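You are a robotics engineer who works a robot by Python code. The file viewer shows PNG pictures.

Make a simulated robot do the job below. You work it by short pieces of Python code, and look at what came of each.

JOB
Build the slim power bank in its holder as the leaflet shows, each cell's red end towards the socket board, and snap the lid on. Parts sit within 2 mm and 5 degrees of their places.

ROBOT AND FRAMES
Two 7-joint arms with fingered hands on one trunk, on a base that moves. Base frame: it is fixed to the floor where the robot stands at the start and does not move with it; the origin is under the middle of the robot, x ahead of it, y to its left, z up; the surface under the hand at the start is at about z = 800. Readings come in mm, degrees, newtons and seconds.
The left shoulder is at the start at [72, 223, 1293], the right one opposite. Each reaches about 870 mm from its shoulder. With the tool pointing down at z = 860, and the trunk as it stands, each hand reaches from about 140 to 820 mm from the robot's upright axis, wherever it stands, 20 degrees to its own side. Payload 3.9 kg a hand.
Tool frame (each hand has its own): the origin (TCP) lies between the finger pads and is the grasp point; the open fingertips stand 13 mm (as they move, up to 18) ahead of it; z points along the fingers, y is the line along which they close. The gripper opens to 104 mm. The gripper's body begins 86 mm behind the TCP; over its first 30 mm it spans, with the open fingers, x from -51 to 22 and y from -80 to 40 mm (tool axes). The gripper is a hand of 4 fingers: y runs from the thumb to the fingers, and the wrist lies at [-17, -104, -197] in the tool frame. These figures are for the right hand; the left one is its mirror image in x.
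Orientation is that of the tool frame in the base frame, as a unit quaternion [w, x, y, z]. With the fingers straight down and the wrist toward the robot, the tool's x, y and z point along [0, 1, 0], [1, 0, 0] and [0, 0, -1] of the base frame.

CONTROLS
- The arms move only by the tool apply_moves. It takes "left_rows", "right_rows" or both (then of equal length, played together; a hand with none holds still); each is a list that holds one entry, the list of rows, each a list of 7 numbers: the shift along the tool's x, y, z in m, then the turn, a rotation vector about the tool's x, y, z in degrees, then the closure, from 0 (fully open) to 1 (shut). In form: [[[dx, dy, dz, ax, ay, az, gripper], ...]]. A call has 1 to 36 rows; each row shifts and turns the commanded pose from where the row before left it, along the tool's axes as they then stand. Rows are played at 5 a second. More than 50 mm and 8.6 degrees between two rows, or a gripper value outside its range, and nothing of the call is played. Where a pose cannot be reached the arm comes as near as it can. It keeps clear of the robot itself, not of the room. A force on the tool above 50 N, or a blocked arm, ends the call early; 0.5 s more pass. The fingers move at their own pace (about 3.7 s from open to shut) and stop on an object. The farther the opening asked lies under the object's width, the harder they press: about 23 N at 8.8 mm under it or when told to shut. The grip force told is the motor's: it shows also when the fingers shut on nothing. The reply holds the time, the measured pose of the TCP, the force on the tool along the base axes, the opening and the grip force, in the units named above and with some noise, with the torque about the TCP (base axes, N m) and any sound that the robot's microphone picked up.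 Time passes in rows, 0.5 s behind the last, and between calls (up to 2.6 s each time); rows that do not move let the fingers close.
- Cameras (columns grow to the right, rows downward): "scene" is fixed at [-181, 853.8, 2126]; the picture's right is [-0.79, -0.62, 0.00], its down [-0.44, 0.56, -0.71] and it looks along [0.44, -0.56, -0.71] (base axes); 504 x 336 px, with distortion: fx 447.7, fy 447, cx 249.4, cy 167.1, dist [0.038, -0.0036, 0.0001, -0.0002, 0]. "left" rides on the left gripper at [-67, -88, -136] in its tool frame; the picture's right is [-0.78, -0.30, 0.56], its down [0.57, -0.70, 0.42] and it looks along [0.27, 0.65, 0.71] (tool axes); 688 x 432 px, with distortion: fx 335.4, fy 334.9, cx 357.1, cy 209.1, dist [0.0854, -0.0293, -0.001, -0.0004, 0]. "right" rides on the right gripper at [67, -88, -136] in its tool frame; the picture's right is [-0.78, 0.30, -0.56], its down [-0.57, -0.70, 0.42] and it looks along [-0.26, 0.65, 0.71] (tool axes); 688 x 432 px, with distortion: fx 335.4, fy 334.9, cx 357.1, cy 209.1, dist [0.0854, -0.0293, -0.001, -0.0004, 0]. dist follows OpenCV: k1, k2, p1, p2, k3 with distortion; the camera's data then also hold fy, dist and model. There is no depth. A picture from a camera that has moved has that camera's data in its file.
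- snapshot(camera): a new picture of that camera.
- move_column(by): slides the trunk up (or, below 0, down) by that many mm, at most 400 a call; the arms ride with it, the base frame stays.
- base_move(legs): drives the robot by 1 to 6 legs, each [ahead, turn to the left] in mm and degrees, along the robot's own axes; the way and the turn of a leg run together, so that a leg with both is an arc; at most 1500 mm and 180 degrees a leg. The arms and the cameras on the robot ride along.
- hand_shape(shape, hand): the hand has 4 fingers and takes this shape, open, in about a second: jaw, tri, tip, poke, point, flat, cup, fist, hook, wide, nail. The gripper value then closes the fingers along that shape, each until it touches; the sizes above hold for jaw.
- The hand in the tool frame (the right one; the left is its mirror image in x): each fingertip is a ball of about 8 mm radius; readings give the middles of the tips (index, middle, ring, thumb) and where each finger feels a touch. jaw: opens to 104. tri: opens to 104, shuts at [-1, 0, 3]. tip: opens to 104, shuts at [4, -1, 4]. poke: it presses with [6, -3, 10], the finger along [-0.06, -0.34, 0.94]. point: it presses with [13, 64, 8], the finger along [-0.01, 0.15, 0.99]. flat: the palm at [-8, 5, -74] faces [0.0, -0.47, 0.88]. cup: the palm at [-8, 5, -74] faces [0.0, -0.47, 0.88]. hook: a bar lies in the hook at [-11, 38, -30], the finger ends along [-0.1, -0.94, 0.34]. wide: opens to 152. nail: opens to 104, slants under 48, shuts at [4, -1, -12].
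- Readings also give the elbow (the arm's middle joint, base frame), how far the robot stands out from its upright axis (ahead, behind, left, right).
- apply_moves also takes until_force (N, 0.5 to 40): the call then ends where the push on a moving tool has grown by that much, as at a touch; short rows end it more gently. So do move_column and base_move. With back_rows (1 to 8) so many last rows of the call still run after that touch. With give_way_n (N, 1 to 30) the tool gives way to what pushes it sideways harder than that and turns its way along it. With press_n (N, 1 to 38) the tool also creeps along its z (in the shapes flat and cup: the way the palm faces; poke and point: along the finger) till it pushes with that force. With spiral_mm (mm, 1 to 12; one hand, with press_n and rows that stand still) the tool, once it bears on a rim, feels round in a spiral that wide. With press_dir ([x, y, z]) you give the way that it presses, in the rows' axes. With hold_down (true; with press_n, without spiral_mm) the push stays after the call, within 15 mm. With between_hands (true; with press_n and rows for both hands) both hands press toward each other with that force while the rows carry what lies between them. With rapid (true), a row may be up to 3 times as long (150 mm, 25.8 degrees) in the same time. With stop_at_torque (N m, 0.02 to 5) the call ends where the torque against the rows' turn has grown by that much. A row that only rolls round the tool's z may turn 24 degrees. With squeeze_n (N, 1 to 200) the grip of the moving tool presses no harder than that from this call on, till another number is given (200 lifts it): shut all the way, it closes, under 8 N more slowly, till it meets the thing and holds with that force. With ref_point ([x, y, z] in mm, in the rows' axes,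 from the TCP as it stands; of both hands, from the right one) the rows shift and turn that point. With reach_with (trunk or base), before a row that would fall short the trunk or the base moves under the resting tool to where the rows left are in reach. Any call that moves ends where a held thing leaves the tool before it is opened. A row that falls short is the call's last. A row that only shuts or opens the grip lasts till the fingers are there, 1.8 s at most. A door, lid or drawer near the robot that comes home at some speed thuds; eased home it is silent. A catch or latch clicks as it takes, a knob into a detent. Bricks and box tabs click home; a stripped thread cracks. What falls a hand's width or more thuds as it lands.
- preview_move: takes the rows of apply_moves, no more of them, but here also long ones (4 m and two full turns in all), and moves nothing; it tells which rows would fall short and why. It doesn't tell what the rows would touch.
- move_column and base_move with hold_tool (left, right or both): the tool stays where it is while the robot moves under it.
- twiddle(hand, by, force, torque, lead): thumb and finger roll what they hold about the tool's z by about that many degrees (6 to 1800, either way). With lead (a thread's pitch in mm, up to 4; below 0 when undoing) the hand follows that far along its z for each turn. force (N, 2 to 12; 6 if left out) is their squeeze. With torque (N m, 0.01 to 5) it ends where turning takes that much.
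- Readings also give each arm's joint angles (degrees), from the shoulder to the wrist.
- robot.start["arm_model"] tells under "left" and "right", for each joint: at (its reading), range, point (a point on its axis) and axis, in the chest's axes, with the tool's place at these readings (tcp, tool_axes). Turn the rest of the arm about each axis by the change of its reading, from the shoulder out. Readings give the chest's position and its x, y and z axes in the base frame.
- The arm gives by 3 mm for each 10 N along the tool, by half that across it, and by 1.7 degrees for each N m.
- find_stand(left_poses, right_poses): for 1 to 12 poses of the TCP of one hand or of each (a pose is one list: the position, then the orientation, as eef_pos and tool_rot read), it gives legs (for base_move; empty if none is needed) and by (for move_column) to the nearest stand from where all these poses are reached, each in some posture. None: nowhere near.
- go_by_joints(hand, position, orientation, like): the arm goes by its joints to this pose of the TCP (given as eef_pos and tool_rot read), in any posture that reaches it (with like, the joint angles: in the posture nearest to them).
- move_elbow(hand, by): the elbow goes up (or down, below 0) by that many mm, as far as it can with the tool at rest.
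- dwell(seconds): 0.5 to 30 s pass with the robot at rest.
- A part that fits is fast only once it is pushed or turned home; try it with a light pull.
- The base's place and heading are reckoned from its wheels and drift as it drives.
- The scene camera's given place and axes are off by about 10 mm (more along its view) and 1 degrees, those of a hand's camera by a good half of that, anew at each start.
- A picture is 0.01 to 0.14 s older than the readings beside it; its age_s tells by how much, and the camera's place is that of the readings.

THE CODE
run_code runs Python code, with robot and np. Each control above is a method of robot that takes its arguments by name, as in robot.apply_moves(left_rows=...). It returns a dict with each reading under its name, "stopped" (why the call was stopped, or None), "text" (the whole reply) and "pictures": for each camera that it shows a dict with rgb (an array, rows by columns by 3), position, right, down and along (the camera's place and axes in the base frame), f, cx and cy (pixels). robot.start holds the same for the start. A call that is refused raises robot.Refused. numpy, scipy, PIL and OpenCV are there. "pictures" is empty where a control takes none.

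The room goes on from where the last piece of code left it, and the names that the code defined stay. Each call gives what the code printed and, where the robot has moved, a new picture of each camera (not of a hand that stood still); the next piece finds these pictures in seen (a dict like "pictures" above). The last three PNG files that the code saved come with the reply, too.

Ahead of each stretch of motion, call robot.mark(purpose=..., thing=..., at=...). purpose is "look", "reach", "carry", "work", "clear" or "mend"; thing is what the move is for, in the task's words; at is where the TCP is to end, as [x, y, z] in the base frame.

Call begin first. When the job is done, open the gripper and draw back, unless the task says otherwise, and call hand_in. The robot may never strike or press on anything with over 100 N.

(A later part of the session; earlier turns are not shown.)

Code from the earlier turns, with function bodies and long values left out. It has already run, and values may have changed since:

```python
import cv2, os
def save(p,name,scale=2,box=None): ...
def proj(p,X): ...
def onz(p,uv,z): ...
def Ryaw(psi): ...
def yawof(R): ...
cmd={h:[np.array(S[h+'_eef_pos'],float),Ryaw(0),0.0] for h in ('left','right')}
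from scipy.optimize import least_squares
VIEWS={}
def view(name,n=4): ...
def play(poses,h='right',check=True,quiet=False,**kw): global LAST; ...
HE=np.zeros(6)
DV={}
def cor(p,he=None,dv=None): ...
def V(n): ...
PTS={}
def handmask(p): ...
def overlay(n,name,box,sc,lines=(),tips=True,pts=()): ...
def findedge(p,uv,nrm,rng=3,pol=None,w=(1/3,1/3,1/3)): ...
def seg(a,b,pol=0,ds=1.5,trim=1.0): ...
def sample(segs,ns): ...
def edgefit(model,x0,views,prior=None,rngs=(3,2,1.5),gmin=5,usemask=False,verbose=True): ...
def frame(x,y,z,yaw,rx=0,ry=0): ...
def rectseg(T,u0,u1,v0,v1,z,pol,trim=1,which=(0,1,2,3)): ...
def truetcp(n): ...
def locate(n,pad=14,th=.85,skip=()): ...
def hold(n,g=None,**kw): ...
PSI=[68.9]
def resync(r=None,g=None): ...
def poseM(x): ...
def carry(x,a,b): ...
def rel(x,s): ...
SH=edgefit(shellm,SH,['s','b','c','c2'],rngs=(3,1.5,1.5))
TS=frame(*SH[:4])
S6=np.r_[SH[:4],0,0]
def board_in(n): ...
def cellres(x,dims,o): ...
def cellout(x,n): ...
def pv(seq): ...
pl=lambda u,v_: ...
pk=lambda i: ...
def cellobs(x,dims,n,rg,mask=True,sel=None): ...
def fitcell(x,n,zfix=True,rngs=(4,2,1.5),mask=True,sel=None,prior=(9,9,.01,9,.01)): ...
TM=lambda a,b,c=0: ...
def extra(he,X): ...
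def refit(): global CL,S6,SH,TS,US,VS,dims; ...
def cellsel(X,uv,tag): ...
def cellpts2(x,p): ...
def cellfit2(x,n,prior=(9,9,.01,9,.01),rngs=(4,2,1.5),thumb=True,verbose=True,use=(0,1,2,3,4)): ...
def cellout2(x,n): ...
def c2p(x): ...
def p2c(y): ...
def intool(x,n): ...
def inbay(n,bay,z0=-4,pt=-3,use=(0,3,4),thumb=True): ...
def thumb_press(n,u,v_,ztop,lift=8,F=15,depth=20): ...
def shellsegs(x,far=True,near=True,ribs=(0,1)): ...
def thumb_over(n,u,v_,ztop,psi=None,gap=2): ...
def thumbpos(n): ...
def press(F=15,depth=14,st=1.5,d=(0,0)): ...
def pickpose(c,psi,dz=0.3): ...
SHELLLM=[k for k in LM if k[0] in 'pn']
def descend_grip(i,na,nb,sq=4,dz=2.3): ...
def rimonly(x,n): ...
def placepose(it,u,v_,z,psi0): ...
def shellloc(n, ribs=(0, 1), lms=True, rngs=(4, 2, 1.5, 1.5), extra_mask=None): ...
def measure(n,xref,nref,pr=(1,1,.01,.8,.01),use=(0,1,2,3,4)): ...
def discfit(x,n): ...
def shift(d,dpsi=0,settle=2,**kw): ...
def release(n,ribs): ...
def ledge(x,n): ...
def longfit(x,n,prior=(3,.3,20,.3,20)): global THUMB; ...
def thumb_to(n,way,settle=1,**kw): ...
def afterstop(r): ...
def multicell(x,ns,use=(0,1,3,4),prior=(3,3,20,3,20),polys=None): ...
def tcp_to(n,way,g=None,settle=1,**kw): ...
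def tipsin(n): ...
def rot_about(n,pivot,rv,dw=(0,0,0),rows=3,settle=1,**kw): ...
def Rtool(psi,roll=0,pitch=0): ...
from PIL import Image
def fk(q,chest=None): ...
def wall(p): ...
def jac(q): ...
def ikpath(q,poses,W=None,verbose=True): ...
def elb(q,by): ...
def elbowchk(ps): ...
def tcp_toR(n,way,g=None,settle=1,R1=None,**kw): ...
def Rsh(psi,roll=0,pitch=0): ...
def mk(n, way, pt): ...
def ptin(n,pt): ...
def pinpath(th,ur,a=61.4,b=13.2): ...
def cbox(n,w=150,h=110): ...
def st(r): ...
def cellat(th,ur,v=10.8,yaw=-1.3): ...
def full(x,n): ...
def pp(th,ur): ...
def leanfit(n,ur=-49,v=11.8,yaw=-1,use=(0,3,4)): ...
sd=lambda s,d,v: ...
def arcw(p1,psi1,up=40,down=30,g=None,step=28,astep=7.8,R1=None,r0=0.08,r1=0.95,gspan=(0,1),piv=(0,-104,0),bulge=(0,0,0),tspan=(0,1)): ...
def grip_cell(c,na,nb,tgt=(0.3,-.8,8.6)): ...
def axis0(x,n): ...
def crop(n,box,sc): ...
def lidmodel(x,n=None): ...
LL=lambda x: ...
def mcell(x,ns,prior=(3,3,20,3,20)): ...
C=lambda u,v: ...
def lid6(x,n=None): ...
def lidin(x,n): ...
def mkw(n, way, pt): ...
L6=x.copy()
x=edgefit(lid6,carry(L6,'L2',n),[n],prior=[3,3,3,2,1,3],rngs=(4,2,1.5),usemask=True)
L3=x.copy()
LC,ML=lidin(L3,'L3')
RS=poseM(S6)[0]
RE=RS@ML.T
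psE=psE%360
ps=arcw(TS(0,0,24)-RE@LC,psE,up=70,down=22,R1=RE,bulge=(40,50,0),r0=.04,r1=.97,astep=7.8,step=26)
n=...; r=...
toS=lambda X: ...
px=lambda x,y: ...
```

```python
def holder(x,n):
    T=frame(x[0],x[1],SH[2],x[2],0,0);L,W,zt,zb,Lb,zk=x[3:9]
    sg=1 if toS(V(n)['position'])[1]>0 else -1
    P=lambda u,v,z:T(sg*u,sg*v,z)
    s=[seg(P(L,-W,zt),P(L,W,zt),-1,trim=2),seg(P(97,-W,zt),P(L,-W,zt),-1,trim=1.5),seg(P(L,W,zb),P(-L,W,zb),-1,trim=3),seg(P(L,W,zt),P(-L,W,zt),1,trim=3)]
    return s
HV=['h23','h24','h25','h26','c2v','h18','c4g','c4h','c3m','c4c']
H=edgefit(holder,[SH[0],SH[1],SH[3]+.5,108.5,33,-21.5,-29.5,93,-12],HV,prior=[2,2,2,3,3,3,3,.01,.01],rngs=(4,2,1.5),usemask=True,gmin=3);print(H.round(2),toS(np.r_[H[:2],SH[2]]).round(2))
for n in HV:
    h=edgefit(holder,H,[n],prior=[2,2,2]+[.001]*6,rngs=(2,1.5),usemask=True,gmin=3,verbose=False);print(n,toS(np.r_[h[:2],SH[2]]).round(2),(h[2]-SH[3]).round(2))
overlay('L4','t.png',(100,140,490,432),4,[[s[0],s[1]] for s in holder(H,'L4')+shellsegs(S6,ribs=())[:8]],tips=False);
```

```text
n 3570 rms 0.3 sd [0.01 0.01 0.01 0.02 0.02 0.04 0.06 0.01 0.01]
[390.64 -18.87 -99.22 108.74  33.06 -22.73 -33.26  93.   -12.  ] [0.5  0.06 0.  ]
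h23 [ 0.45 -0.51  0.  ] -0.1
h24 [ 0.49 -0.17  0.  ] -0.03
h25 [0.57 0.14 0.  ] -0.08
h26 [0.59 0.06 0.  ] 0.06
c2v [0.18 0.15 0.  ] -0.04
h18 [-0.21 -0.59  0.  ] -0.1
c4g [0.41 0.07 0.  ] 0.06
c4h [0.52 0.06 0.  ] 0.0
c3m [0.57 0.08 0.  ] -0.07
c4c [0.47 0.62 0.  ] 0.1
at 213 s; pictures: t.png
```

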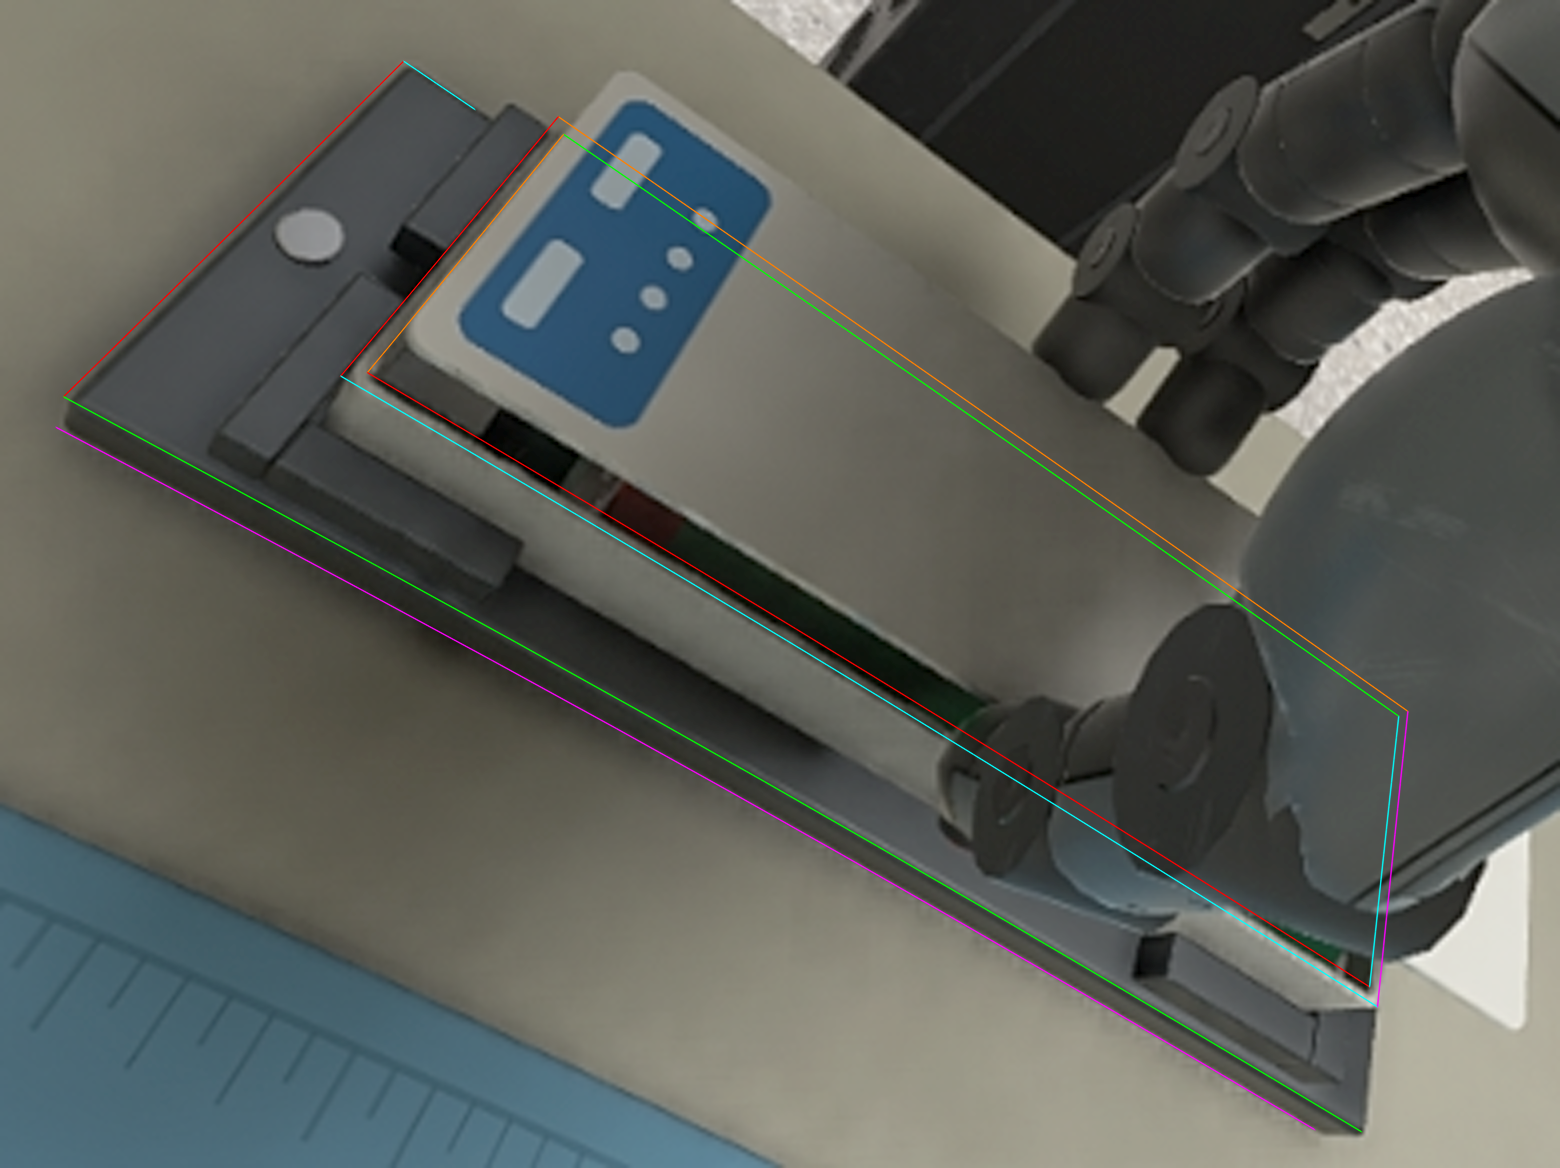

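```python
LMASK=np.zeros((432,688),np.uint8)
cv2.fillPoly(LMASK,[np.array([[354,228],[372,190],[410,150],[480,120],[688,200],[688,432],[620,432],[530,310],[478,350],[472,372],[458,385],[440,385],[420,372],[385,376],[345,366],[330,340],[334,315],[355,308],[378,312],[385,292],[403,286],[408,266],[392,263],[378,246]],np.int32)],1)
def holdloc(n,zlid=24):
    DV[n]=np.zeros(6);hs=holder(H,n);segs=[hs[0],hs[1],hs[3],seg(TS(-108.24,33,H[5]),TS(-108.24,22,H[5]),-1,trim=1)]
    if zlid>12: segs+=[seg(TS(82,22.15,0),TS(-82,22.15,0),-1),seg(TS(86.3,-20,0),TS(86.3,20,0),1)]
    X,Tn,Po=sample(segs,[max(3,int(np.linalg.norm(s[1]-s[0])/(2 if np.linalg.norm(s[1]-s[0])>45 else .5))) for s in segs])
    for j,rg in enumerate((3,2,1.5)):
        p=V(n);uv=proj(p,X);d=proj(p,X+.1*Tn)-uv;d/=np.linalg.norm(d,axis=1)[:,None]+1e-12;N=np.c_[d[:,1],-d[:,0]]
        e,g=findedge(p,uv,N,rg,Po);ok=(g>3)&(LMASK[np.clip(uv[:,1],0,431).astype(int),np.clip(uv[:,0],0,687).astype(int)]==0)
        def f(dv):
            q=cor(VIEWS[n],HE,dv);r=((proj(q,X[ok])-e[ok])*N[ok]).sum(1);r=r/(1+(r/.4)**2)**.35/1.2
            return np.r_[r,dv[:3]/np.radians(.12),dv[3:5]/1.2,dv[5]/.7]
        s=least_squares(f,DV[n],x_scale='jac');DV[n]=s.x
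    T,R=truetcp(n);print(n,'edges',ok.sum(),'rms',s.fun.std().round(2),'DV',np.degrees(s.x[:3]).round(2),s.x[3:].round(2),'tcp',toS(T).round(2))
holdloc('L4')
# blue panel on the lid, from the picture in which the lid still lay on its rest
Tl=frame(*L6);pm=lambda y,n=None:rectseg(Tl,y[0],y[1],y[2],y[3],0,0,4)
PAN=edgefit(pm,[60,82,-20.5,20.5],['L2'],rngs=(4,2,1.5));print(PAN.round(2))
def lidfull(x,n=None):
    T=frame(*x[:6]);return rectseg(T,*PAN,0,0,4)+[seg(T(86.3,-20,0),T(86.3,20,0),1),seg(T(-86.3,20,0),T(-86.3,0,0),1),seg(T(-40,-24.07,0),T(82,-24.07,0),0),seg(T(82,24.07,-x[6]),T(-83,24.07,-x[6]),1)]
def lidfit(n,x0):
    VIEWS[n]['mask']=LMASK;x=edgefit(lidfull,np.r_[x0[:6],1.8],[n],prior=[2,2,1,2,.5,3,1],rngs=(3,2,1.5),usemask=True,gmin=3);q=rel(x[:6],S6);print('carried',rel(x0[:6],S6).round(2),'fitted',q.round(2),x[6].round(2));lidin(x[:6],n);return x[:6],q
x,q=lidfit('L4',carry(L3,'L3','L4'))
overlay('L4','t.png',(100,140,490,432),4,[[s[0],s[1]] for s in lidfull(np.r_[x,2])+shellsegs(S6,ribs=())[:8]],tips=False);
```

```text
L4 edges 250 rms 0.15 DV [-0.02  0.08  0.01] [ 0.68 -0.36 -0.14] tcp [-2.17  2.41 25.53]
n 124 rms 0.05 sd [0.04 0.03 0.08 0.05]
[ 60.93  83.04 -20.97  20.62]
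n 325 rms 0.16 sd [0.13 0.03 0.13 0.08 0.17 0.1  0.13]
carried [-2.19  3.39 23.3  -0.5   0.87  0.34] fitted [-2.55  3.42 23.26  0.02  0.84  0.49] 1.82
lid in tool [-0.34 -1.05  2.27] axis [ 0.9999 -0.0089 -0.0117] normal [-0.0114  0.0296 -0.9995]
at 213 s; pictures: t.png
```

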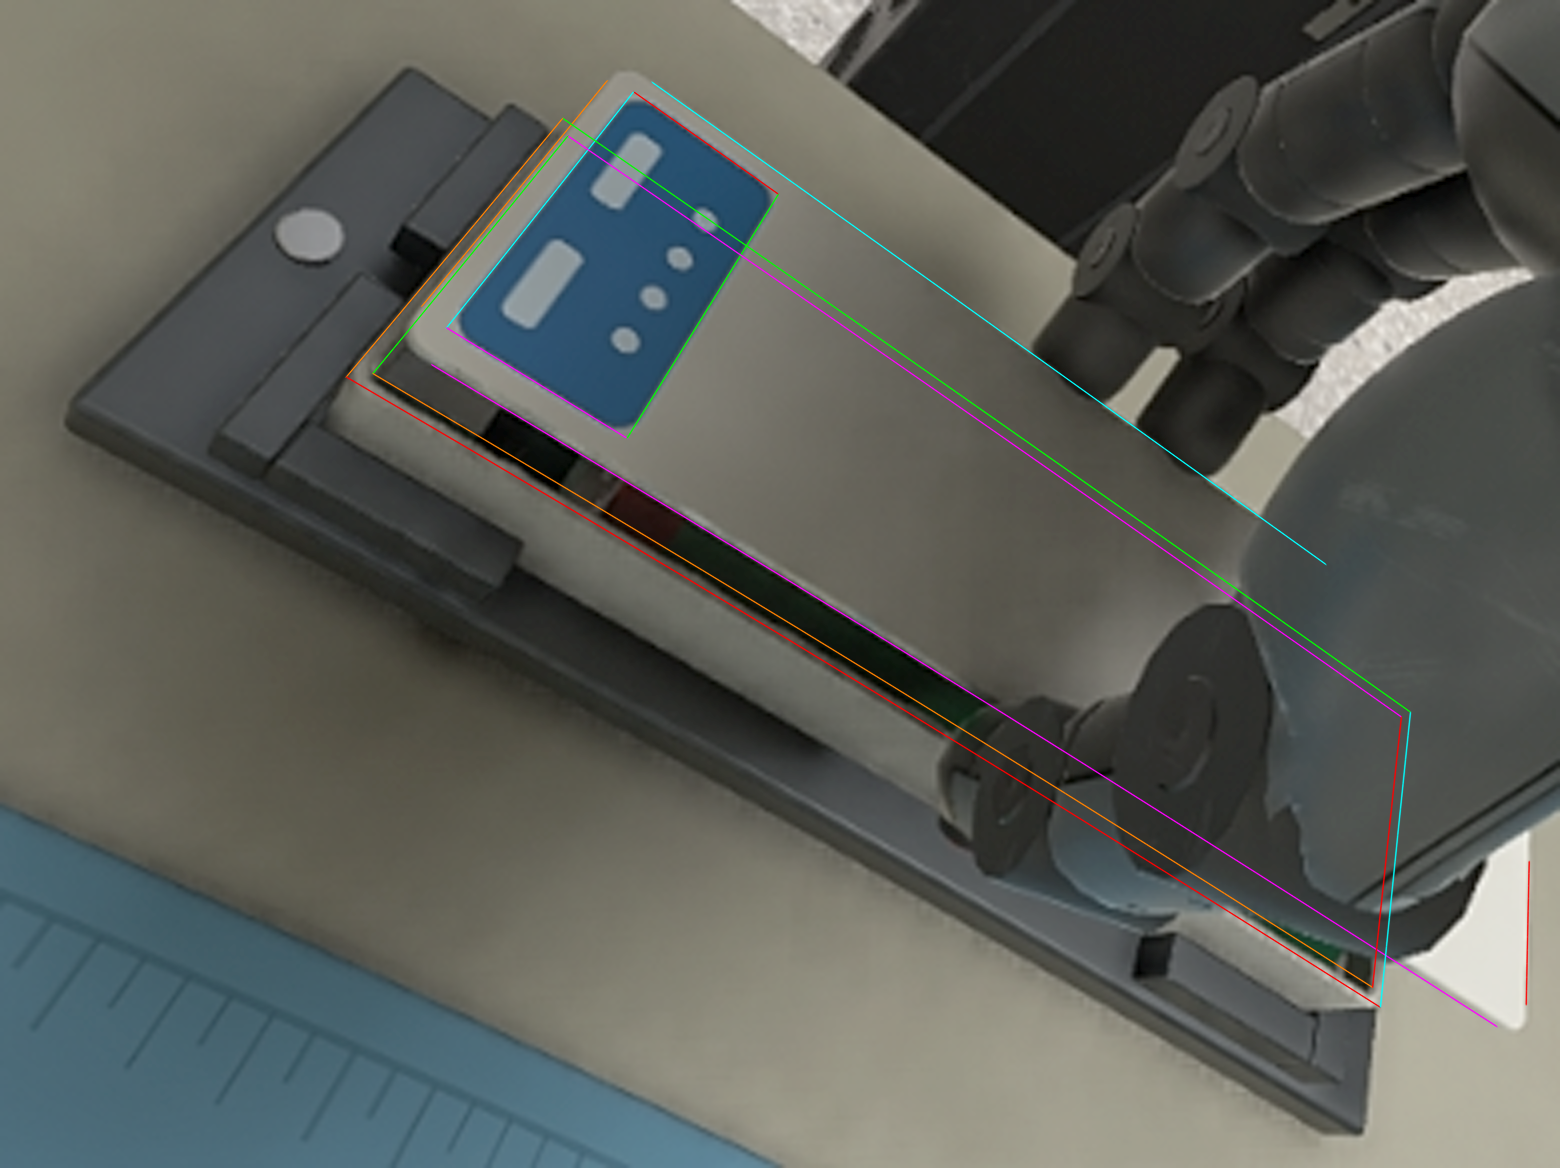

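```python
def lidto(n,x,pts,settle=1,rot=True,**kw):
    T,R=truetcp(n);Rl,t_=poseM(x);M=R.T@Rl;pt=R.T@(t_-T);Rw=RS@M.T if rot else R
    ps=mkw(n,[(TS(*w),Rw,1.) for w in pts],pt);r=play(ps+ps[-1:]*settle,quiet=True,**kw);st(r);print(r.get('right_mean force'));return r
L4=x.copy()
lidto('L4',L4,[(-1,1.4,20),(0,0,15),(0,0,11),(0,0,8.5)],settle=2)
n='L5';view(n,4);holdloc(n,8);x,q=lidfit(n,carry(L4,'L4',n))
overlay(n,'t.png',(100,120,490,432),4,[[s[0],s[1]] for s in holder(H,n)+shellsegs(S6,ribs=())[:4]],tips=False);
```

```text
214.3 43.4 6.3 [[9.0, 23.0, 4.0], [-10.4, 23.6, 3.6], None, [0.2, -25.2, 2.4]] [[9.2, 28.9, 3.7], [-11.2, 29.7, 3.8], [-0.1, -31.1, 2.6]] [-0.2, -0.5, 0.0] None None
[0.21, 0.19, -0.57]
L5 edges 149 rms 0.13 DV [ 0.04  0.01 -0.05] [ 0.46 -0.25 -0.19] tcp [ 1.27 -1.02 11.12]
n 339 rms 0.11 sd [0.11 0.03 0.12 0.06 0.16 0.1  0.12]
carried [ 0.91 -0.02  8.83  0.04  0.33 -0.13] fitted [ 1.45  0.01  8.88 -0.89  0.34 -0.24] 1.82
lid in tool [ 0.2  -1.08  2.21] axis [ 0.9999  0.0075 -0.0134] normal [-0.0136  0.0296 -0.9995]
at 214 s; pictures: scene, right, t.png
```

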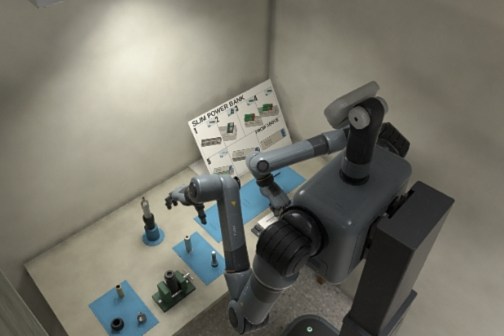

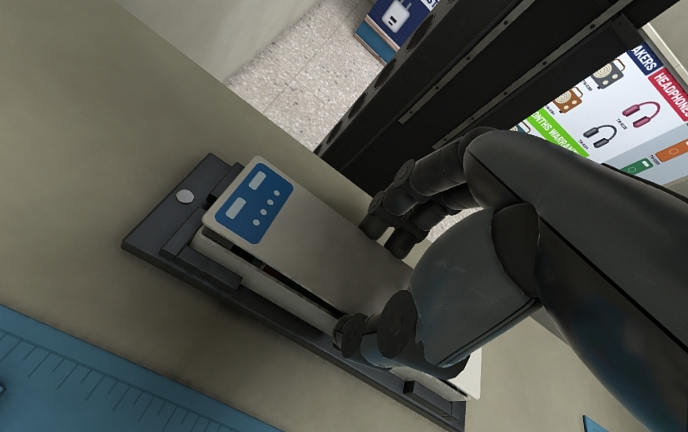

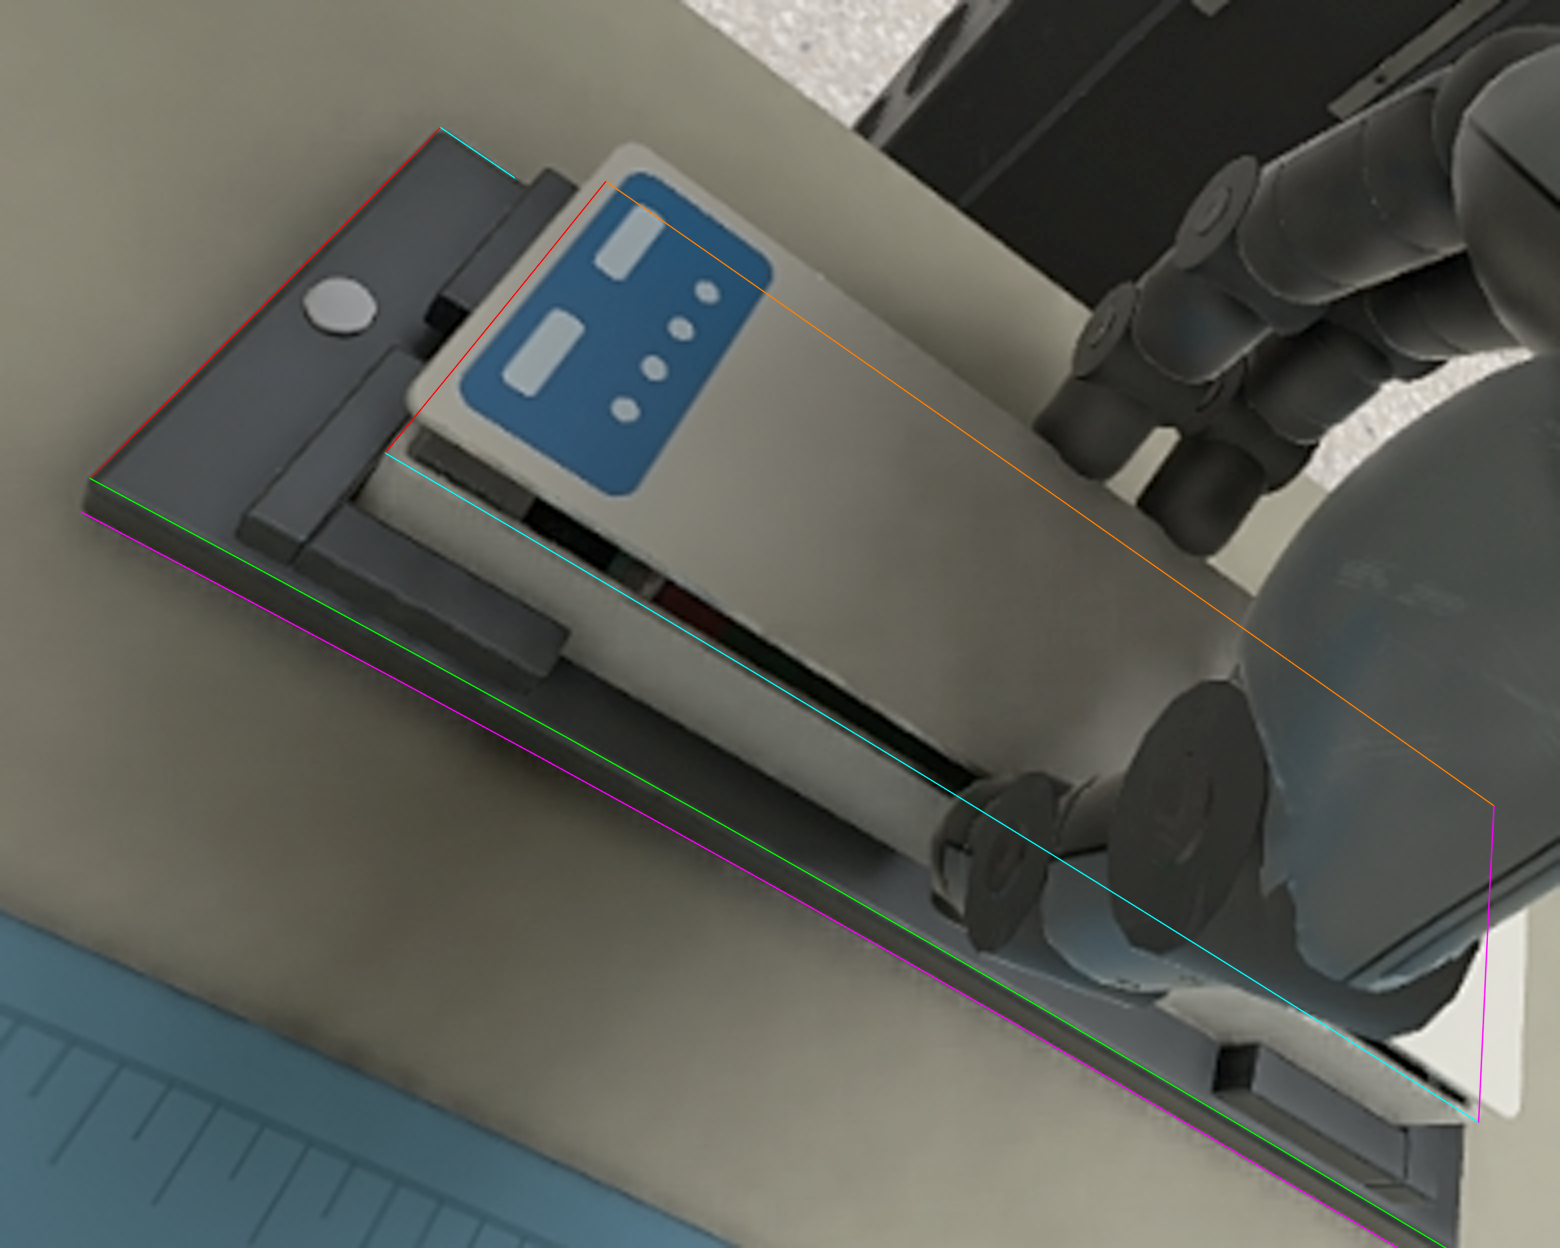

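```python
n='L5b';view(n,2);holdloc(n,8);x,q=lidfit(n,carry(x,'L5',n))
lidto(n,x,[(-.7,0,8),(-.7,0,6.3)],settle=2)
m='L6';view(m,4);holdloc(m,6);x,q=lidfit(m,carry(x,n,m));n=m
overlay(n,'t.png',(100,120,490,432),4,[[s[0],s[1]] for s in holder(H,n)+shellsegs(S6,ribs=())[:4]],tips=False);
```

```text
L5b edges 148 rms 0.13 DV [ 0.04  0.01 -0.05] [ 0.46 -0.25 -0.2 ] tcp [ 1.26 -1.02 11.11]
n 339 rms 0.11 sd [0.11 0.03 0.12 0.06 0.16 0.1  0.12]
carried [ 1.45  0.01  8.88 -0.89  0.34 -0.24] fitted [ 1.45  0.01  8.88 -0.89  0.34 -0.24] 1.82
lid in tool [ 0.2  -1.08  2.21] axis [ 0.9999  0.0075 -0.0134] normal [-0.0136  0.0297 -0.9995]
215.2 43.3 6.2 [[8.7, 23.4, 4.2], [-10.5, 22.9, 3.9], None, [0.0, -24.9, 3.0]] [[9.2, 28.9, 3.7], [-11.2, 29.7, 3.8], [-0.1, -31.1, 2.6]] [0.7, 0.0, -0.1] None None
[0.44, 0.13, 1.02]
L6 edges 142 rms 0.21 DV [ 0.05  0.03 -0.12] [ 1.11 -1.58  0.12] tcp [-0.56 -0.69  7.72]
n 339 rms 0.12 sd [0.11 0.03 0.12 0.06 0.16 0.1  0.12]
carried [-0.41  0.32  5.47  0.14 -0.02  0.09] fitted [-0.38  0.5   5.58  0.15  0.05  0.02] 1.67
lid in tool [ 0.22 -1.25  2.1 ] axis [ 0.9999  0.0074 -0.0146] normal [-0.0148  0.031  -0.9994]
at 215 s; pictures: scene, right, t.png
```

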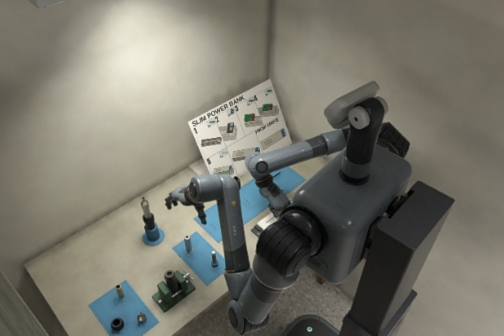

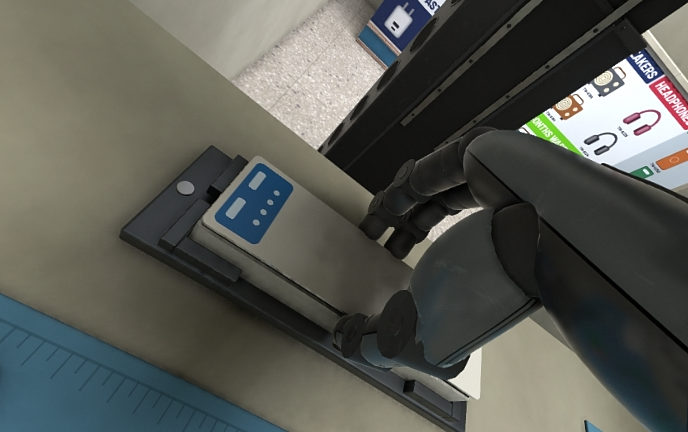

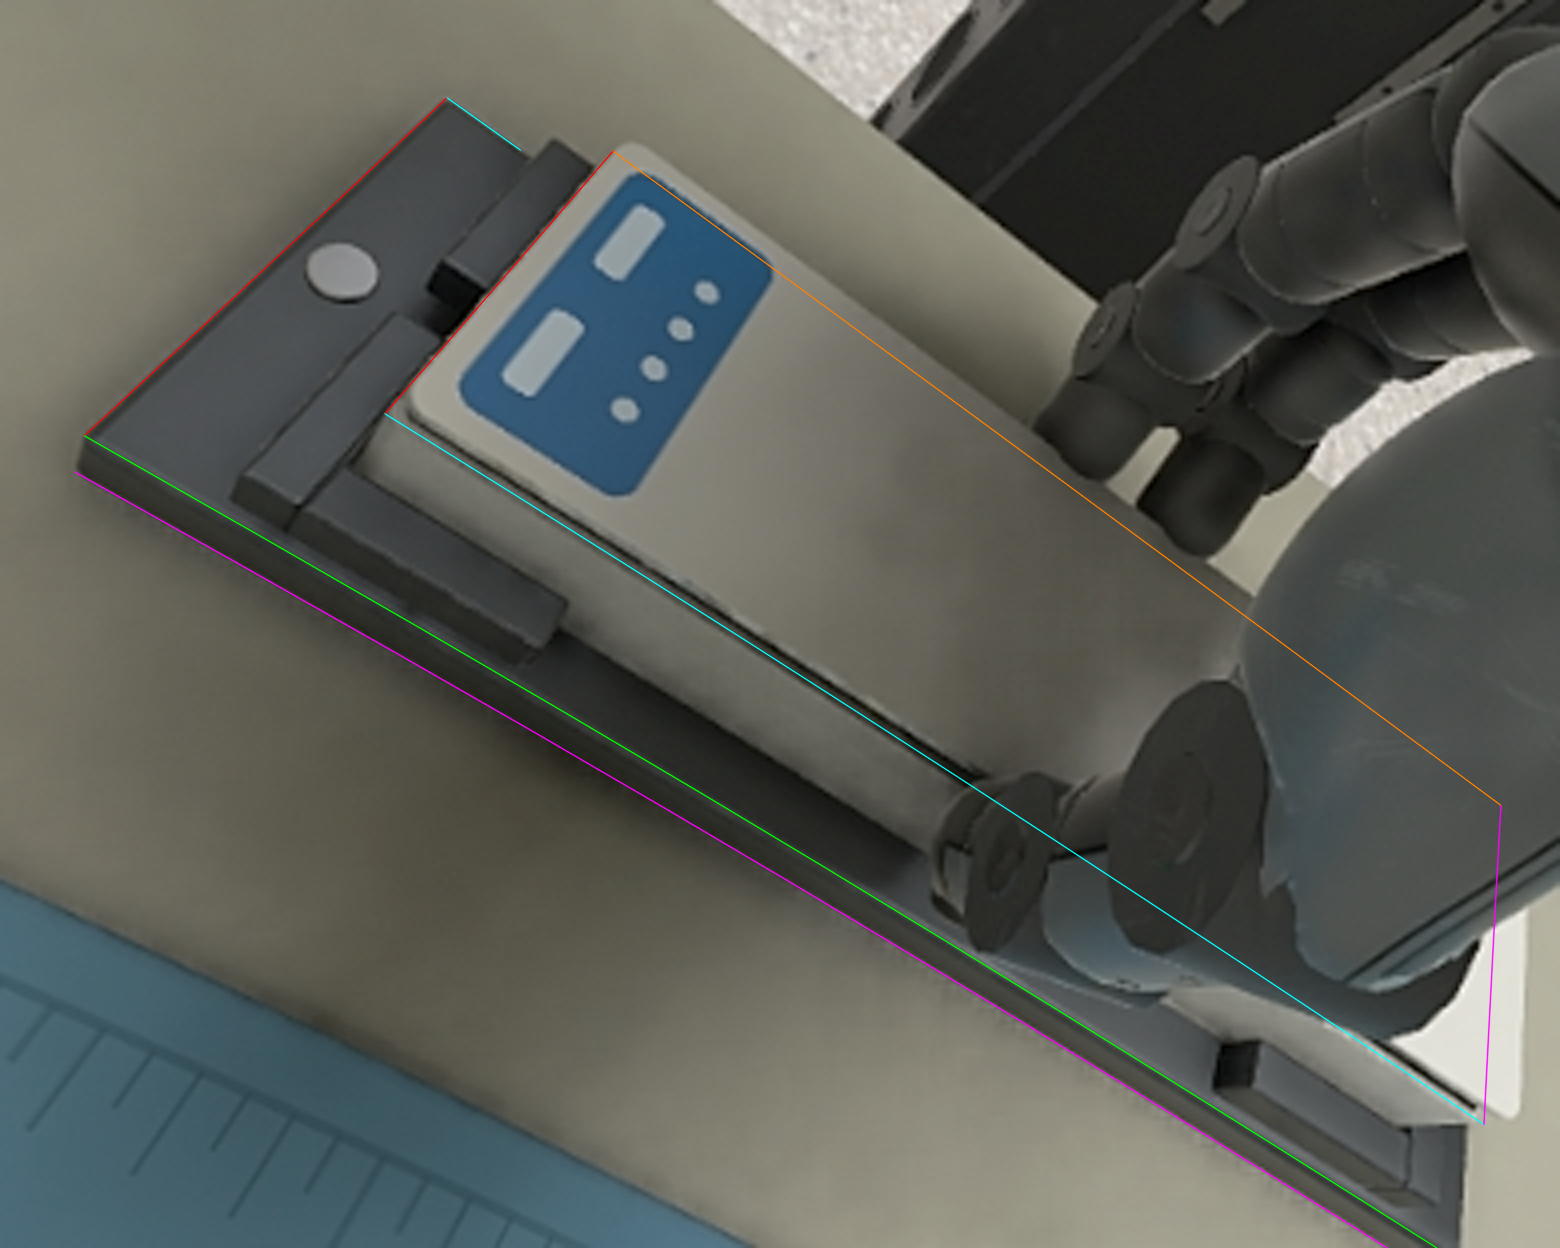

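```python
r=shift([.7,-.5,-1.2],settle=3);st(r)
m='L7';view(m,4);holdloc(m,5);x,q=lidfit(m,carry(x,n,m));n=m
overlay(n,'t.png',(100,120,490,432),4,[[s[0],s[1]] for s in holder(H,n)],tips=False);
```

```text
t 216.1 F [0.95, -0.37, 0.59] w 43.3 [[9.2, 23.2, 3.7], [-10.7, 22.8, 3.4], None, [0.3, -24.4, 2.5]] None None
216.1 43.3 5.8 [[9.2, 23.2, 3.7], [-10.7, 22.8, 3.4], None, [0.3, -24.4, 2.5]] [[9.2, 28.9, 3.7], [-11.2, 29.7, 3.8], [-0.1, -31.1, 2.6]] [-0.1, -0.1, 1.4] None None
L7 edges 135 rms 0.11 DV [ 0.03 -0.03 -0.05] [-0.17  0.21  0.11] tcp [-0.45 -0.36  6.76]
n 341 rms 0.13 sd [0.12 0.03 0.12 0.07 0.16 0.1  0.13]
carried [-0.27  0.83  4.62  0.11  0.02  0.01] fitted [-0.3   0.8   4.59  0.34  0.03 -0.03] 1.78
lid in tool [ 0.19 -1.23  2.13] axis [ 0.9999  0.0033 -0.0153] normal [-0.0154  0.0312 -0.9994]
at 216 s; pictures: scene, t.png
```

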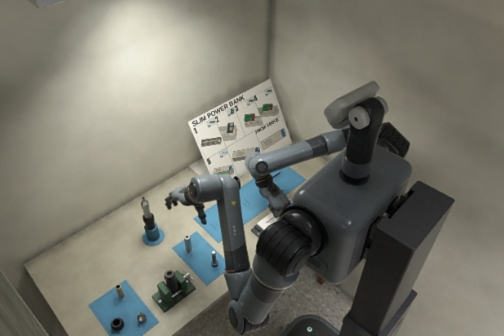

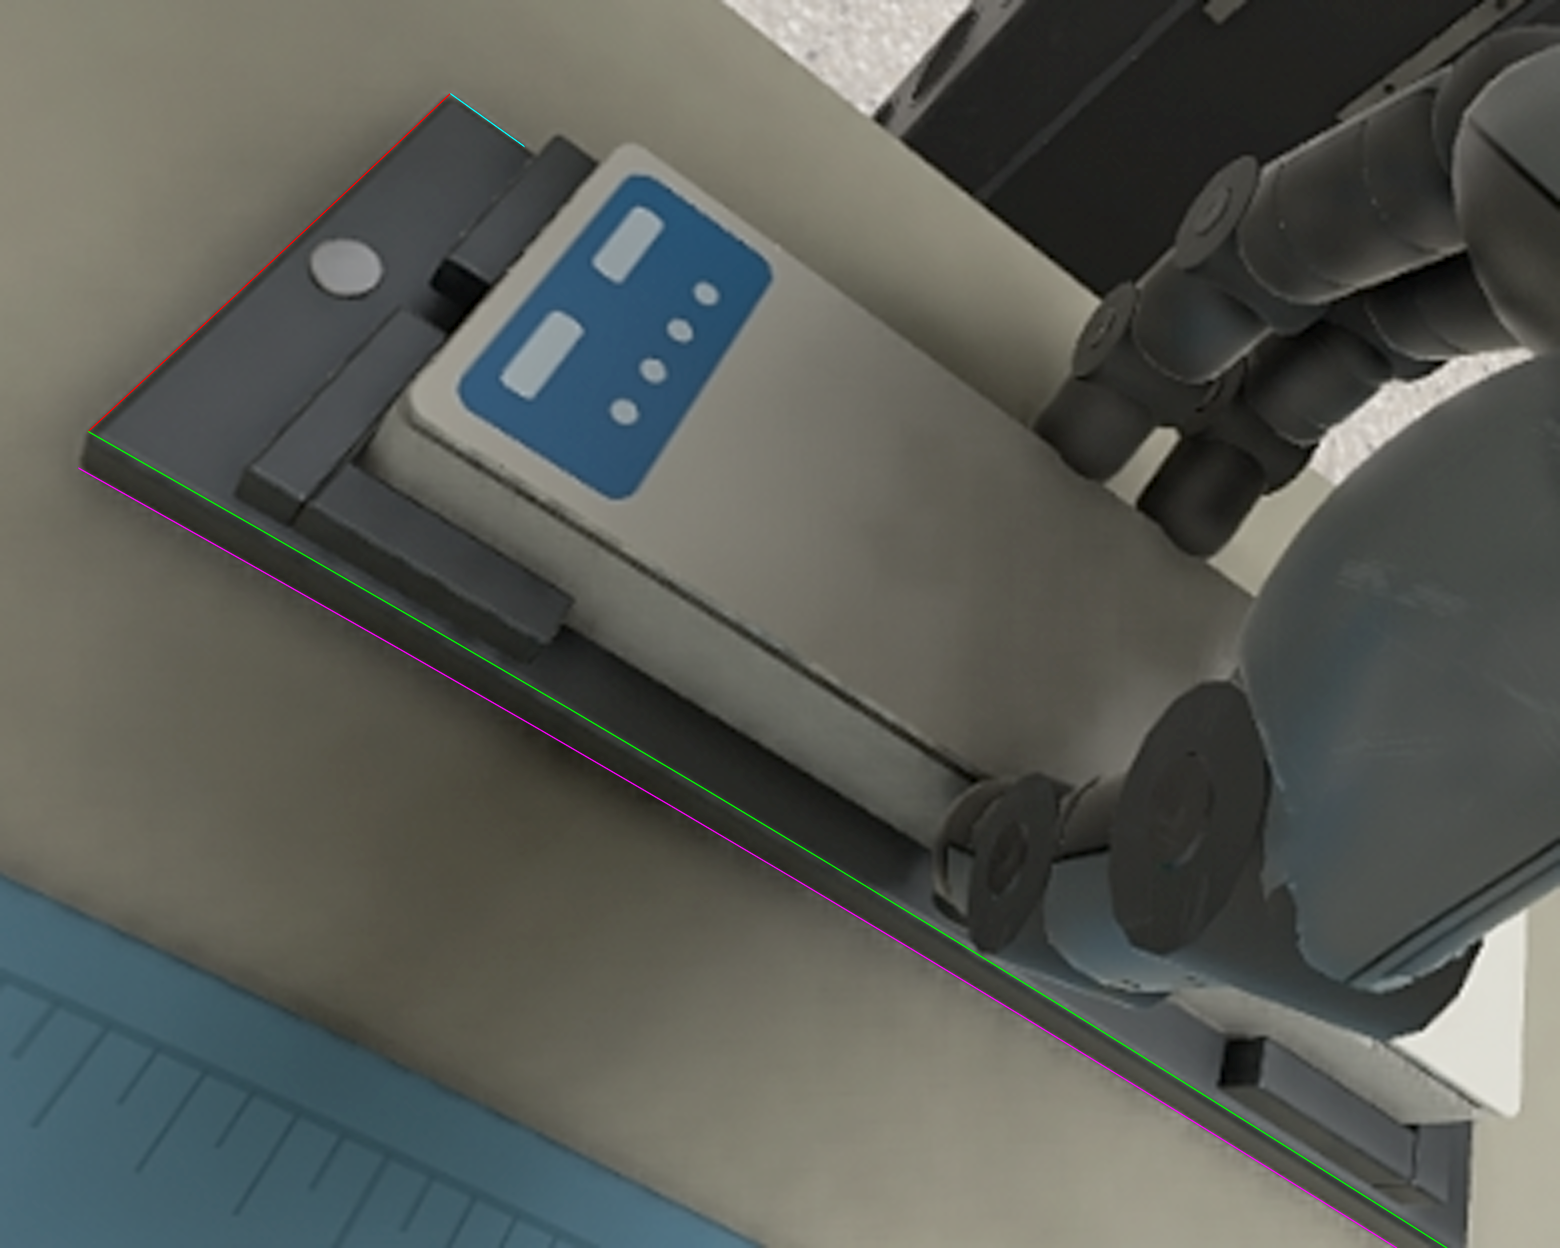

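```python
r=shift([0,0,-1.6],settle=3);st(r);print(r['right_ft_torque'])
m='L8';view(m,4);holdloc(m,5);x,q=lidfit(m,carry(x,n,m));n=m
overlay(n,'t.png',(100,120,490,432),4,[],tips=False);
```

```text
t 217.0 F [1.06, -1.54, 2.69] w 43.3 [[8.7, 23.3, 3.3], [-10.9, 21.7, 3.8], None, [-0.5, -25.6, 3.9]] None None
217.0 43.3 5.7 [[8.7, 23.3, 3.3], [-10.9, 21.7, 3.8], None, [-0.5, -25.6, 3.9]] [[9.5, 28.0, 4.1], [-11.6, 28.7, 3.6], [-0.1, -31.1, 2.6]] [1.3, -2.3, 2.2] None None
[-0.01, -0.02, 0.0]
L8 edges 138 rms 0.16 DV [ 0.02  0.05 -0.07] [-0.52 -0.53 -0.71] tcp [-0.76 -0.37  5.52]
n 338 rms 0.14 sd [0.13 0.03 0.12 0.07 0.15 0.1  0.13]
carried [-0.61  0.8   3.36  0.34  0.12 -0.08] fitted [-0.37  0.96  3.7   0.2   0.3   0.04] 1.5
lid in tool [ 0.43 -1.38  1.78] axis [ 0.9999  0.0056 -0.0132] normal [-0.0134  0.0343 -0.9993]
at 217 s; pictures: scene, t.png
```

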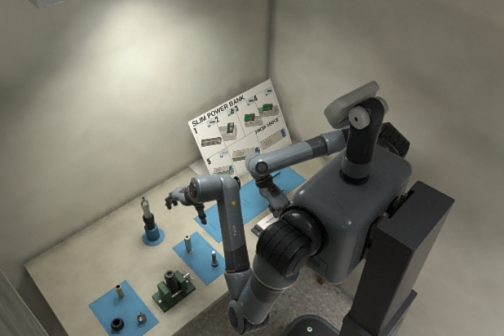

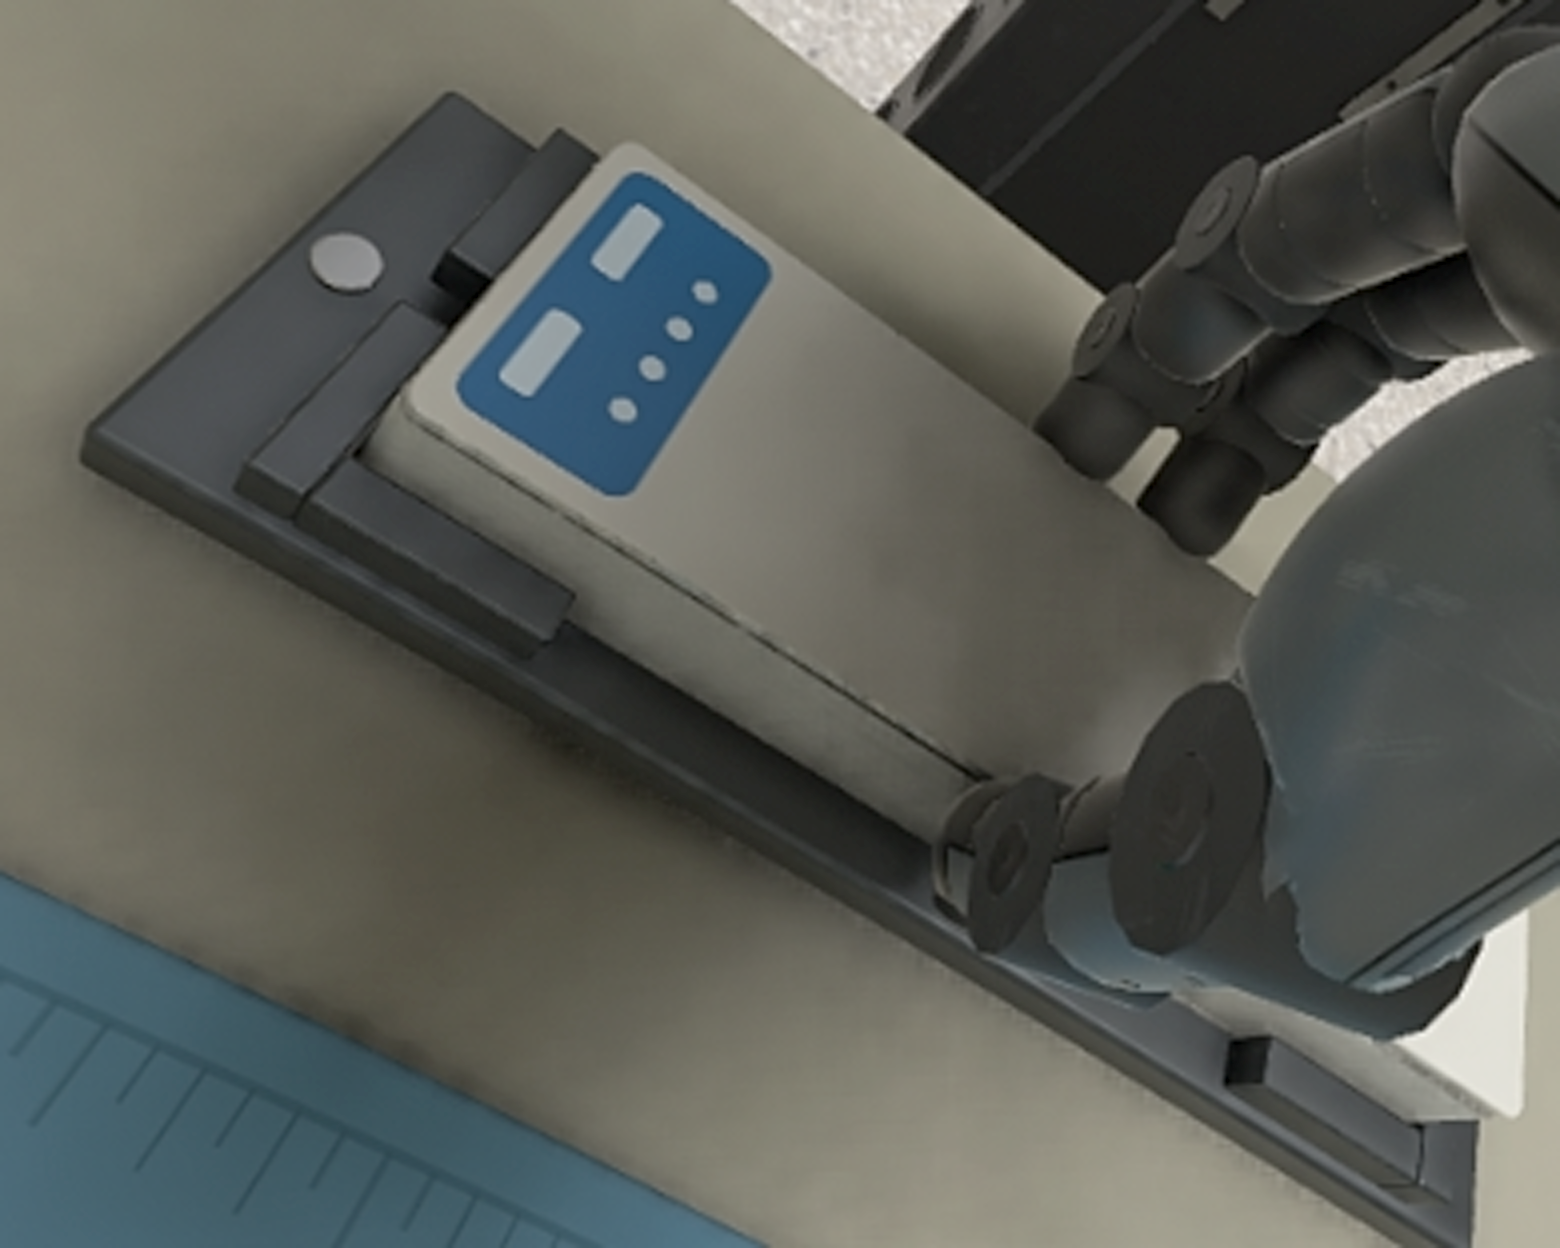

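```python
L8=x.copy()
robot.mark(purpose='work',thing='lid (press home)',at=TS(0,0,15).tolist())
p,R,g=cmd['right'];psE=SH[3]+270;R_=Ryaw(psE)
ps=[(p,R,.5)]+mkw('L8',[(TS(-.5,0,13),R_,.5),(TS(0,0,21),R_,.5),(TS(0,0,21),R_,.76)],[0,0,0])
r=play(ps,quiet=True);st(r);PSI[0]=psE
n='L9';view(n,4);sv=LMASK;LMASK=handmask(VIEWS[n]);holdloc(n,5);x,q=lidfit(n,L8)
overlay(n,'t.png',(100,120,490,432),4,[],tips=False);
```

```text
220.4 24.5 0.1 None [[8.4, 20.2, 4.3], [-11.5, 18.9, 3.7], [-0.2, -18.8, 1.4]] [0.3, -0.2, -0.2] None None
L9 edges 137 rms 0.19 DV [ 0.01 -0.02 -0.07] [ 0.7  -0.9   0.74] tcp [-0.82 -0.53 19.33]
n 326 rms 0.12 sd [0.13 0.03 0.16 0.08 0.19 0.13 0.16]
carried [-0.37  0.96  3.7   0.2   0.3   0.04] fitted [-0.17  0.7   3.35  0.11  0.27 -0.06] 1.49
lid in tool [ 0.68 -1.24 15.98] axis [ 1.     -0.0024 -0.0025] normal [-0.0025  0.0051 -1.    ]
at 220 s; pictures: scene, right, t.png
```

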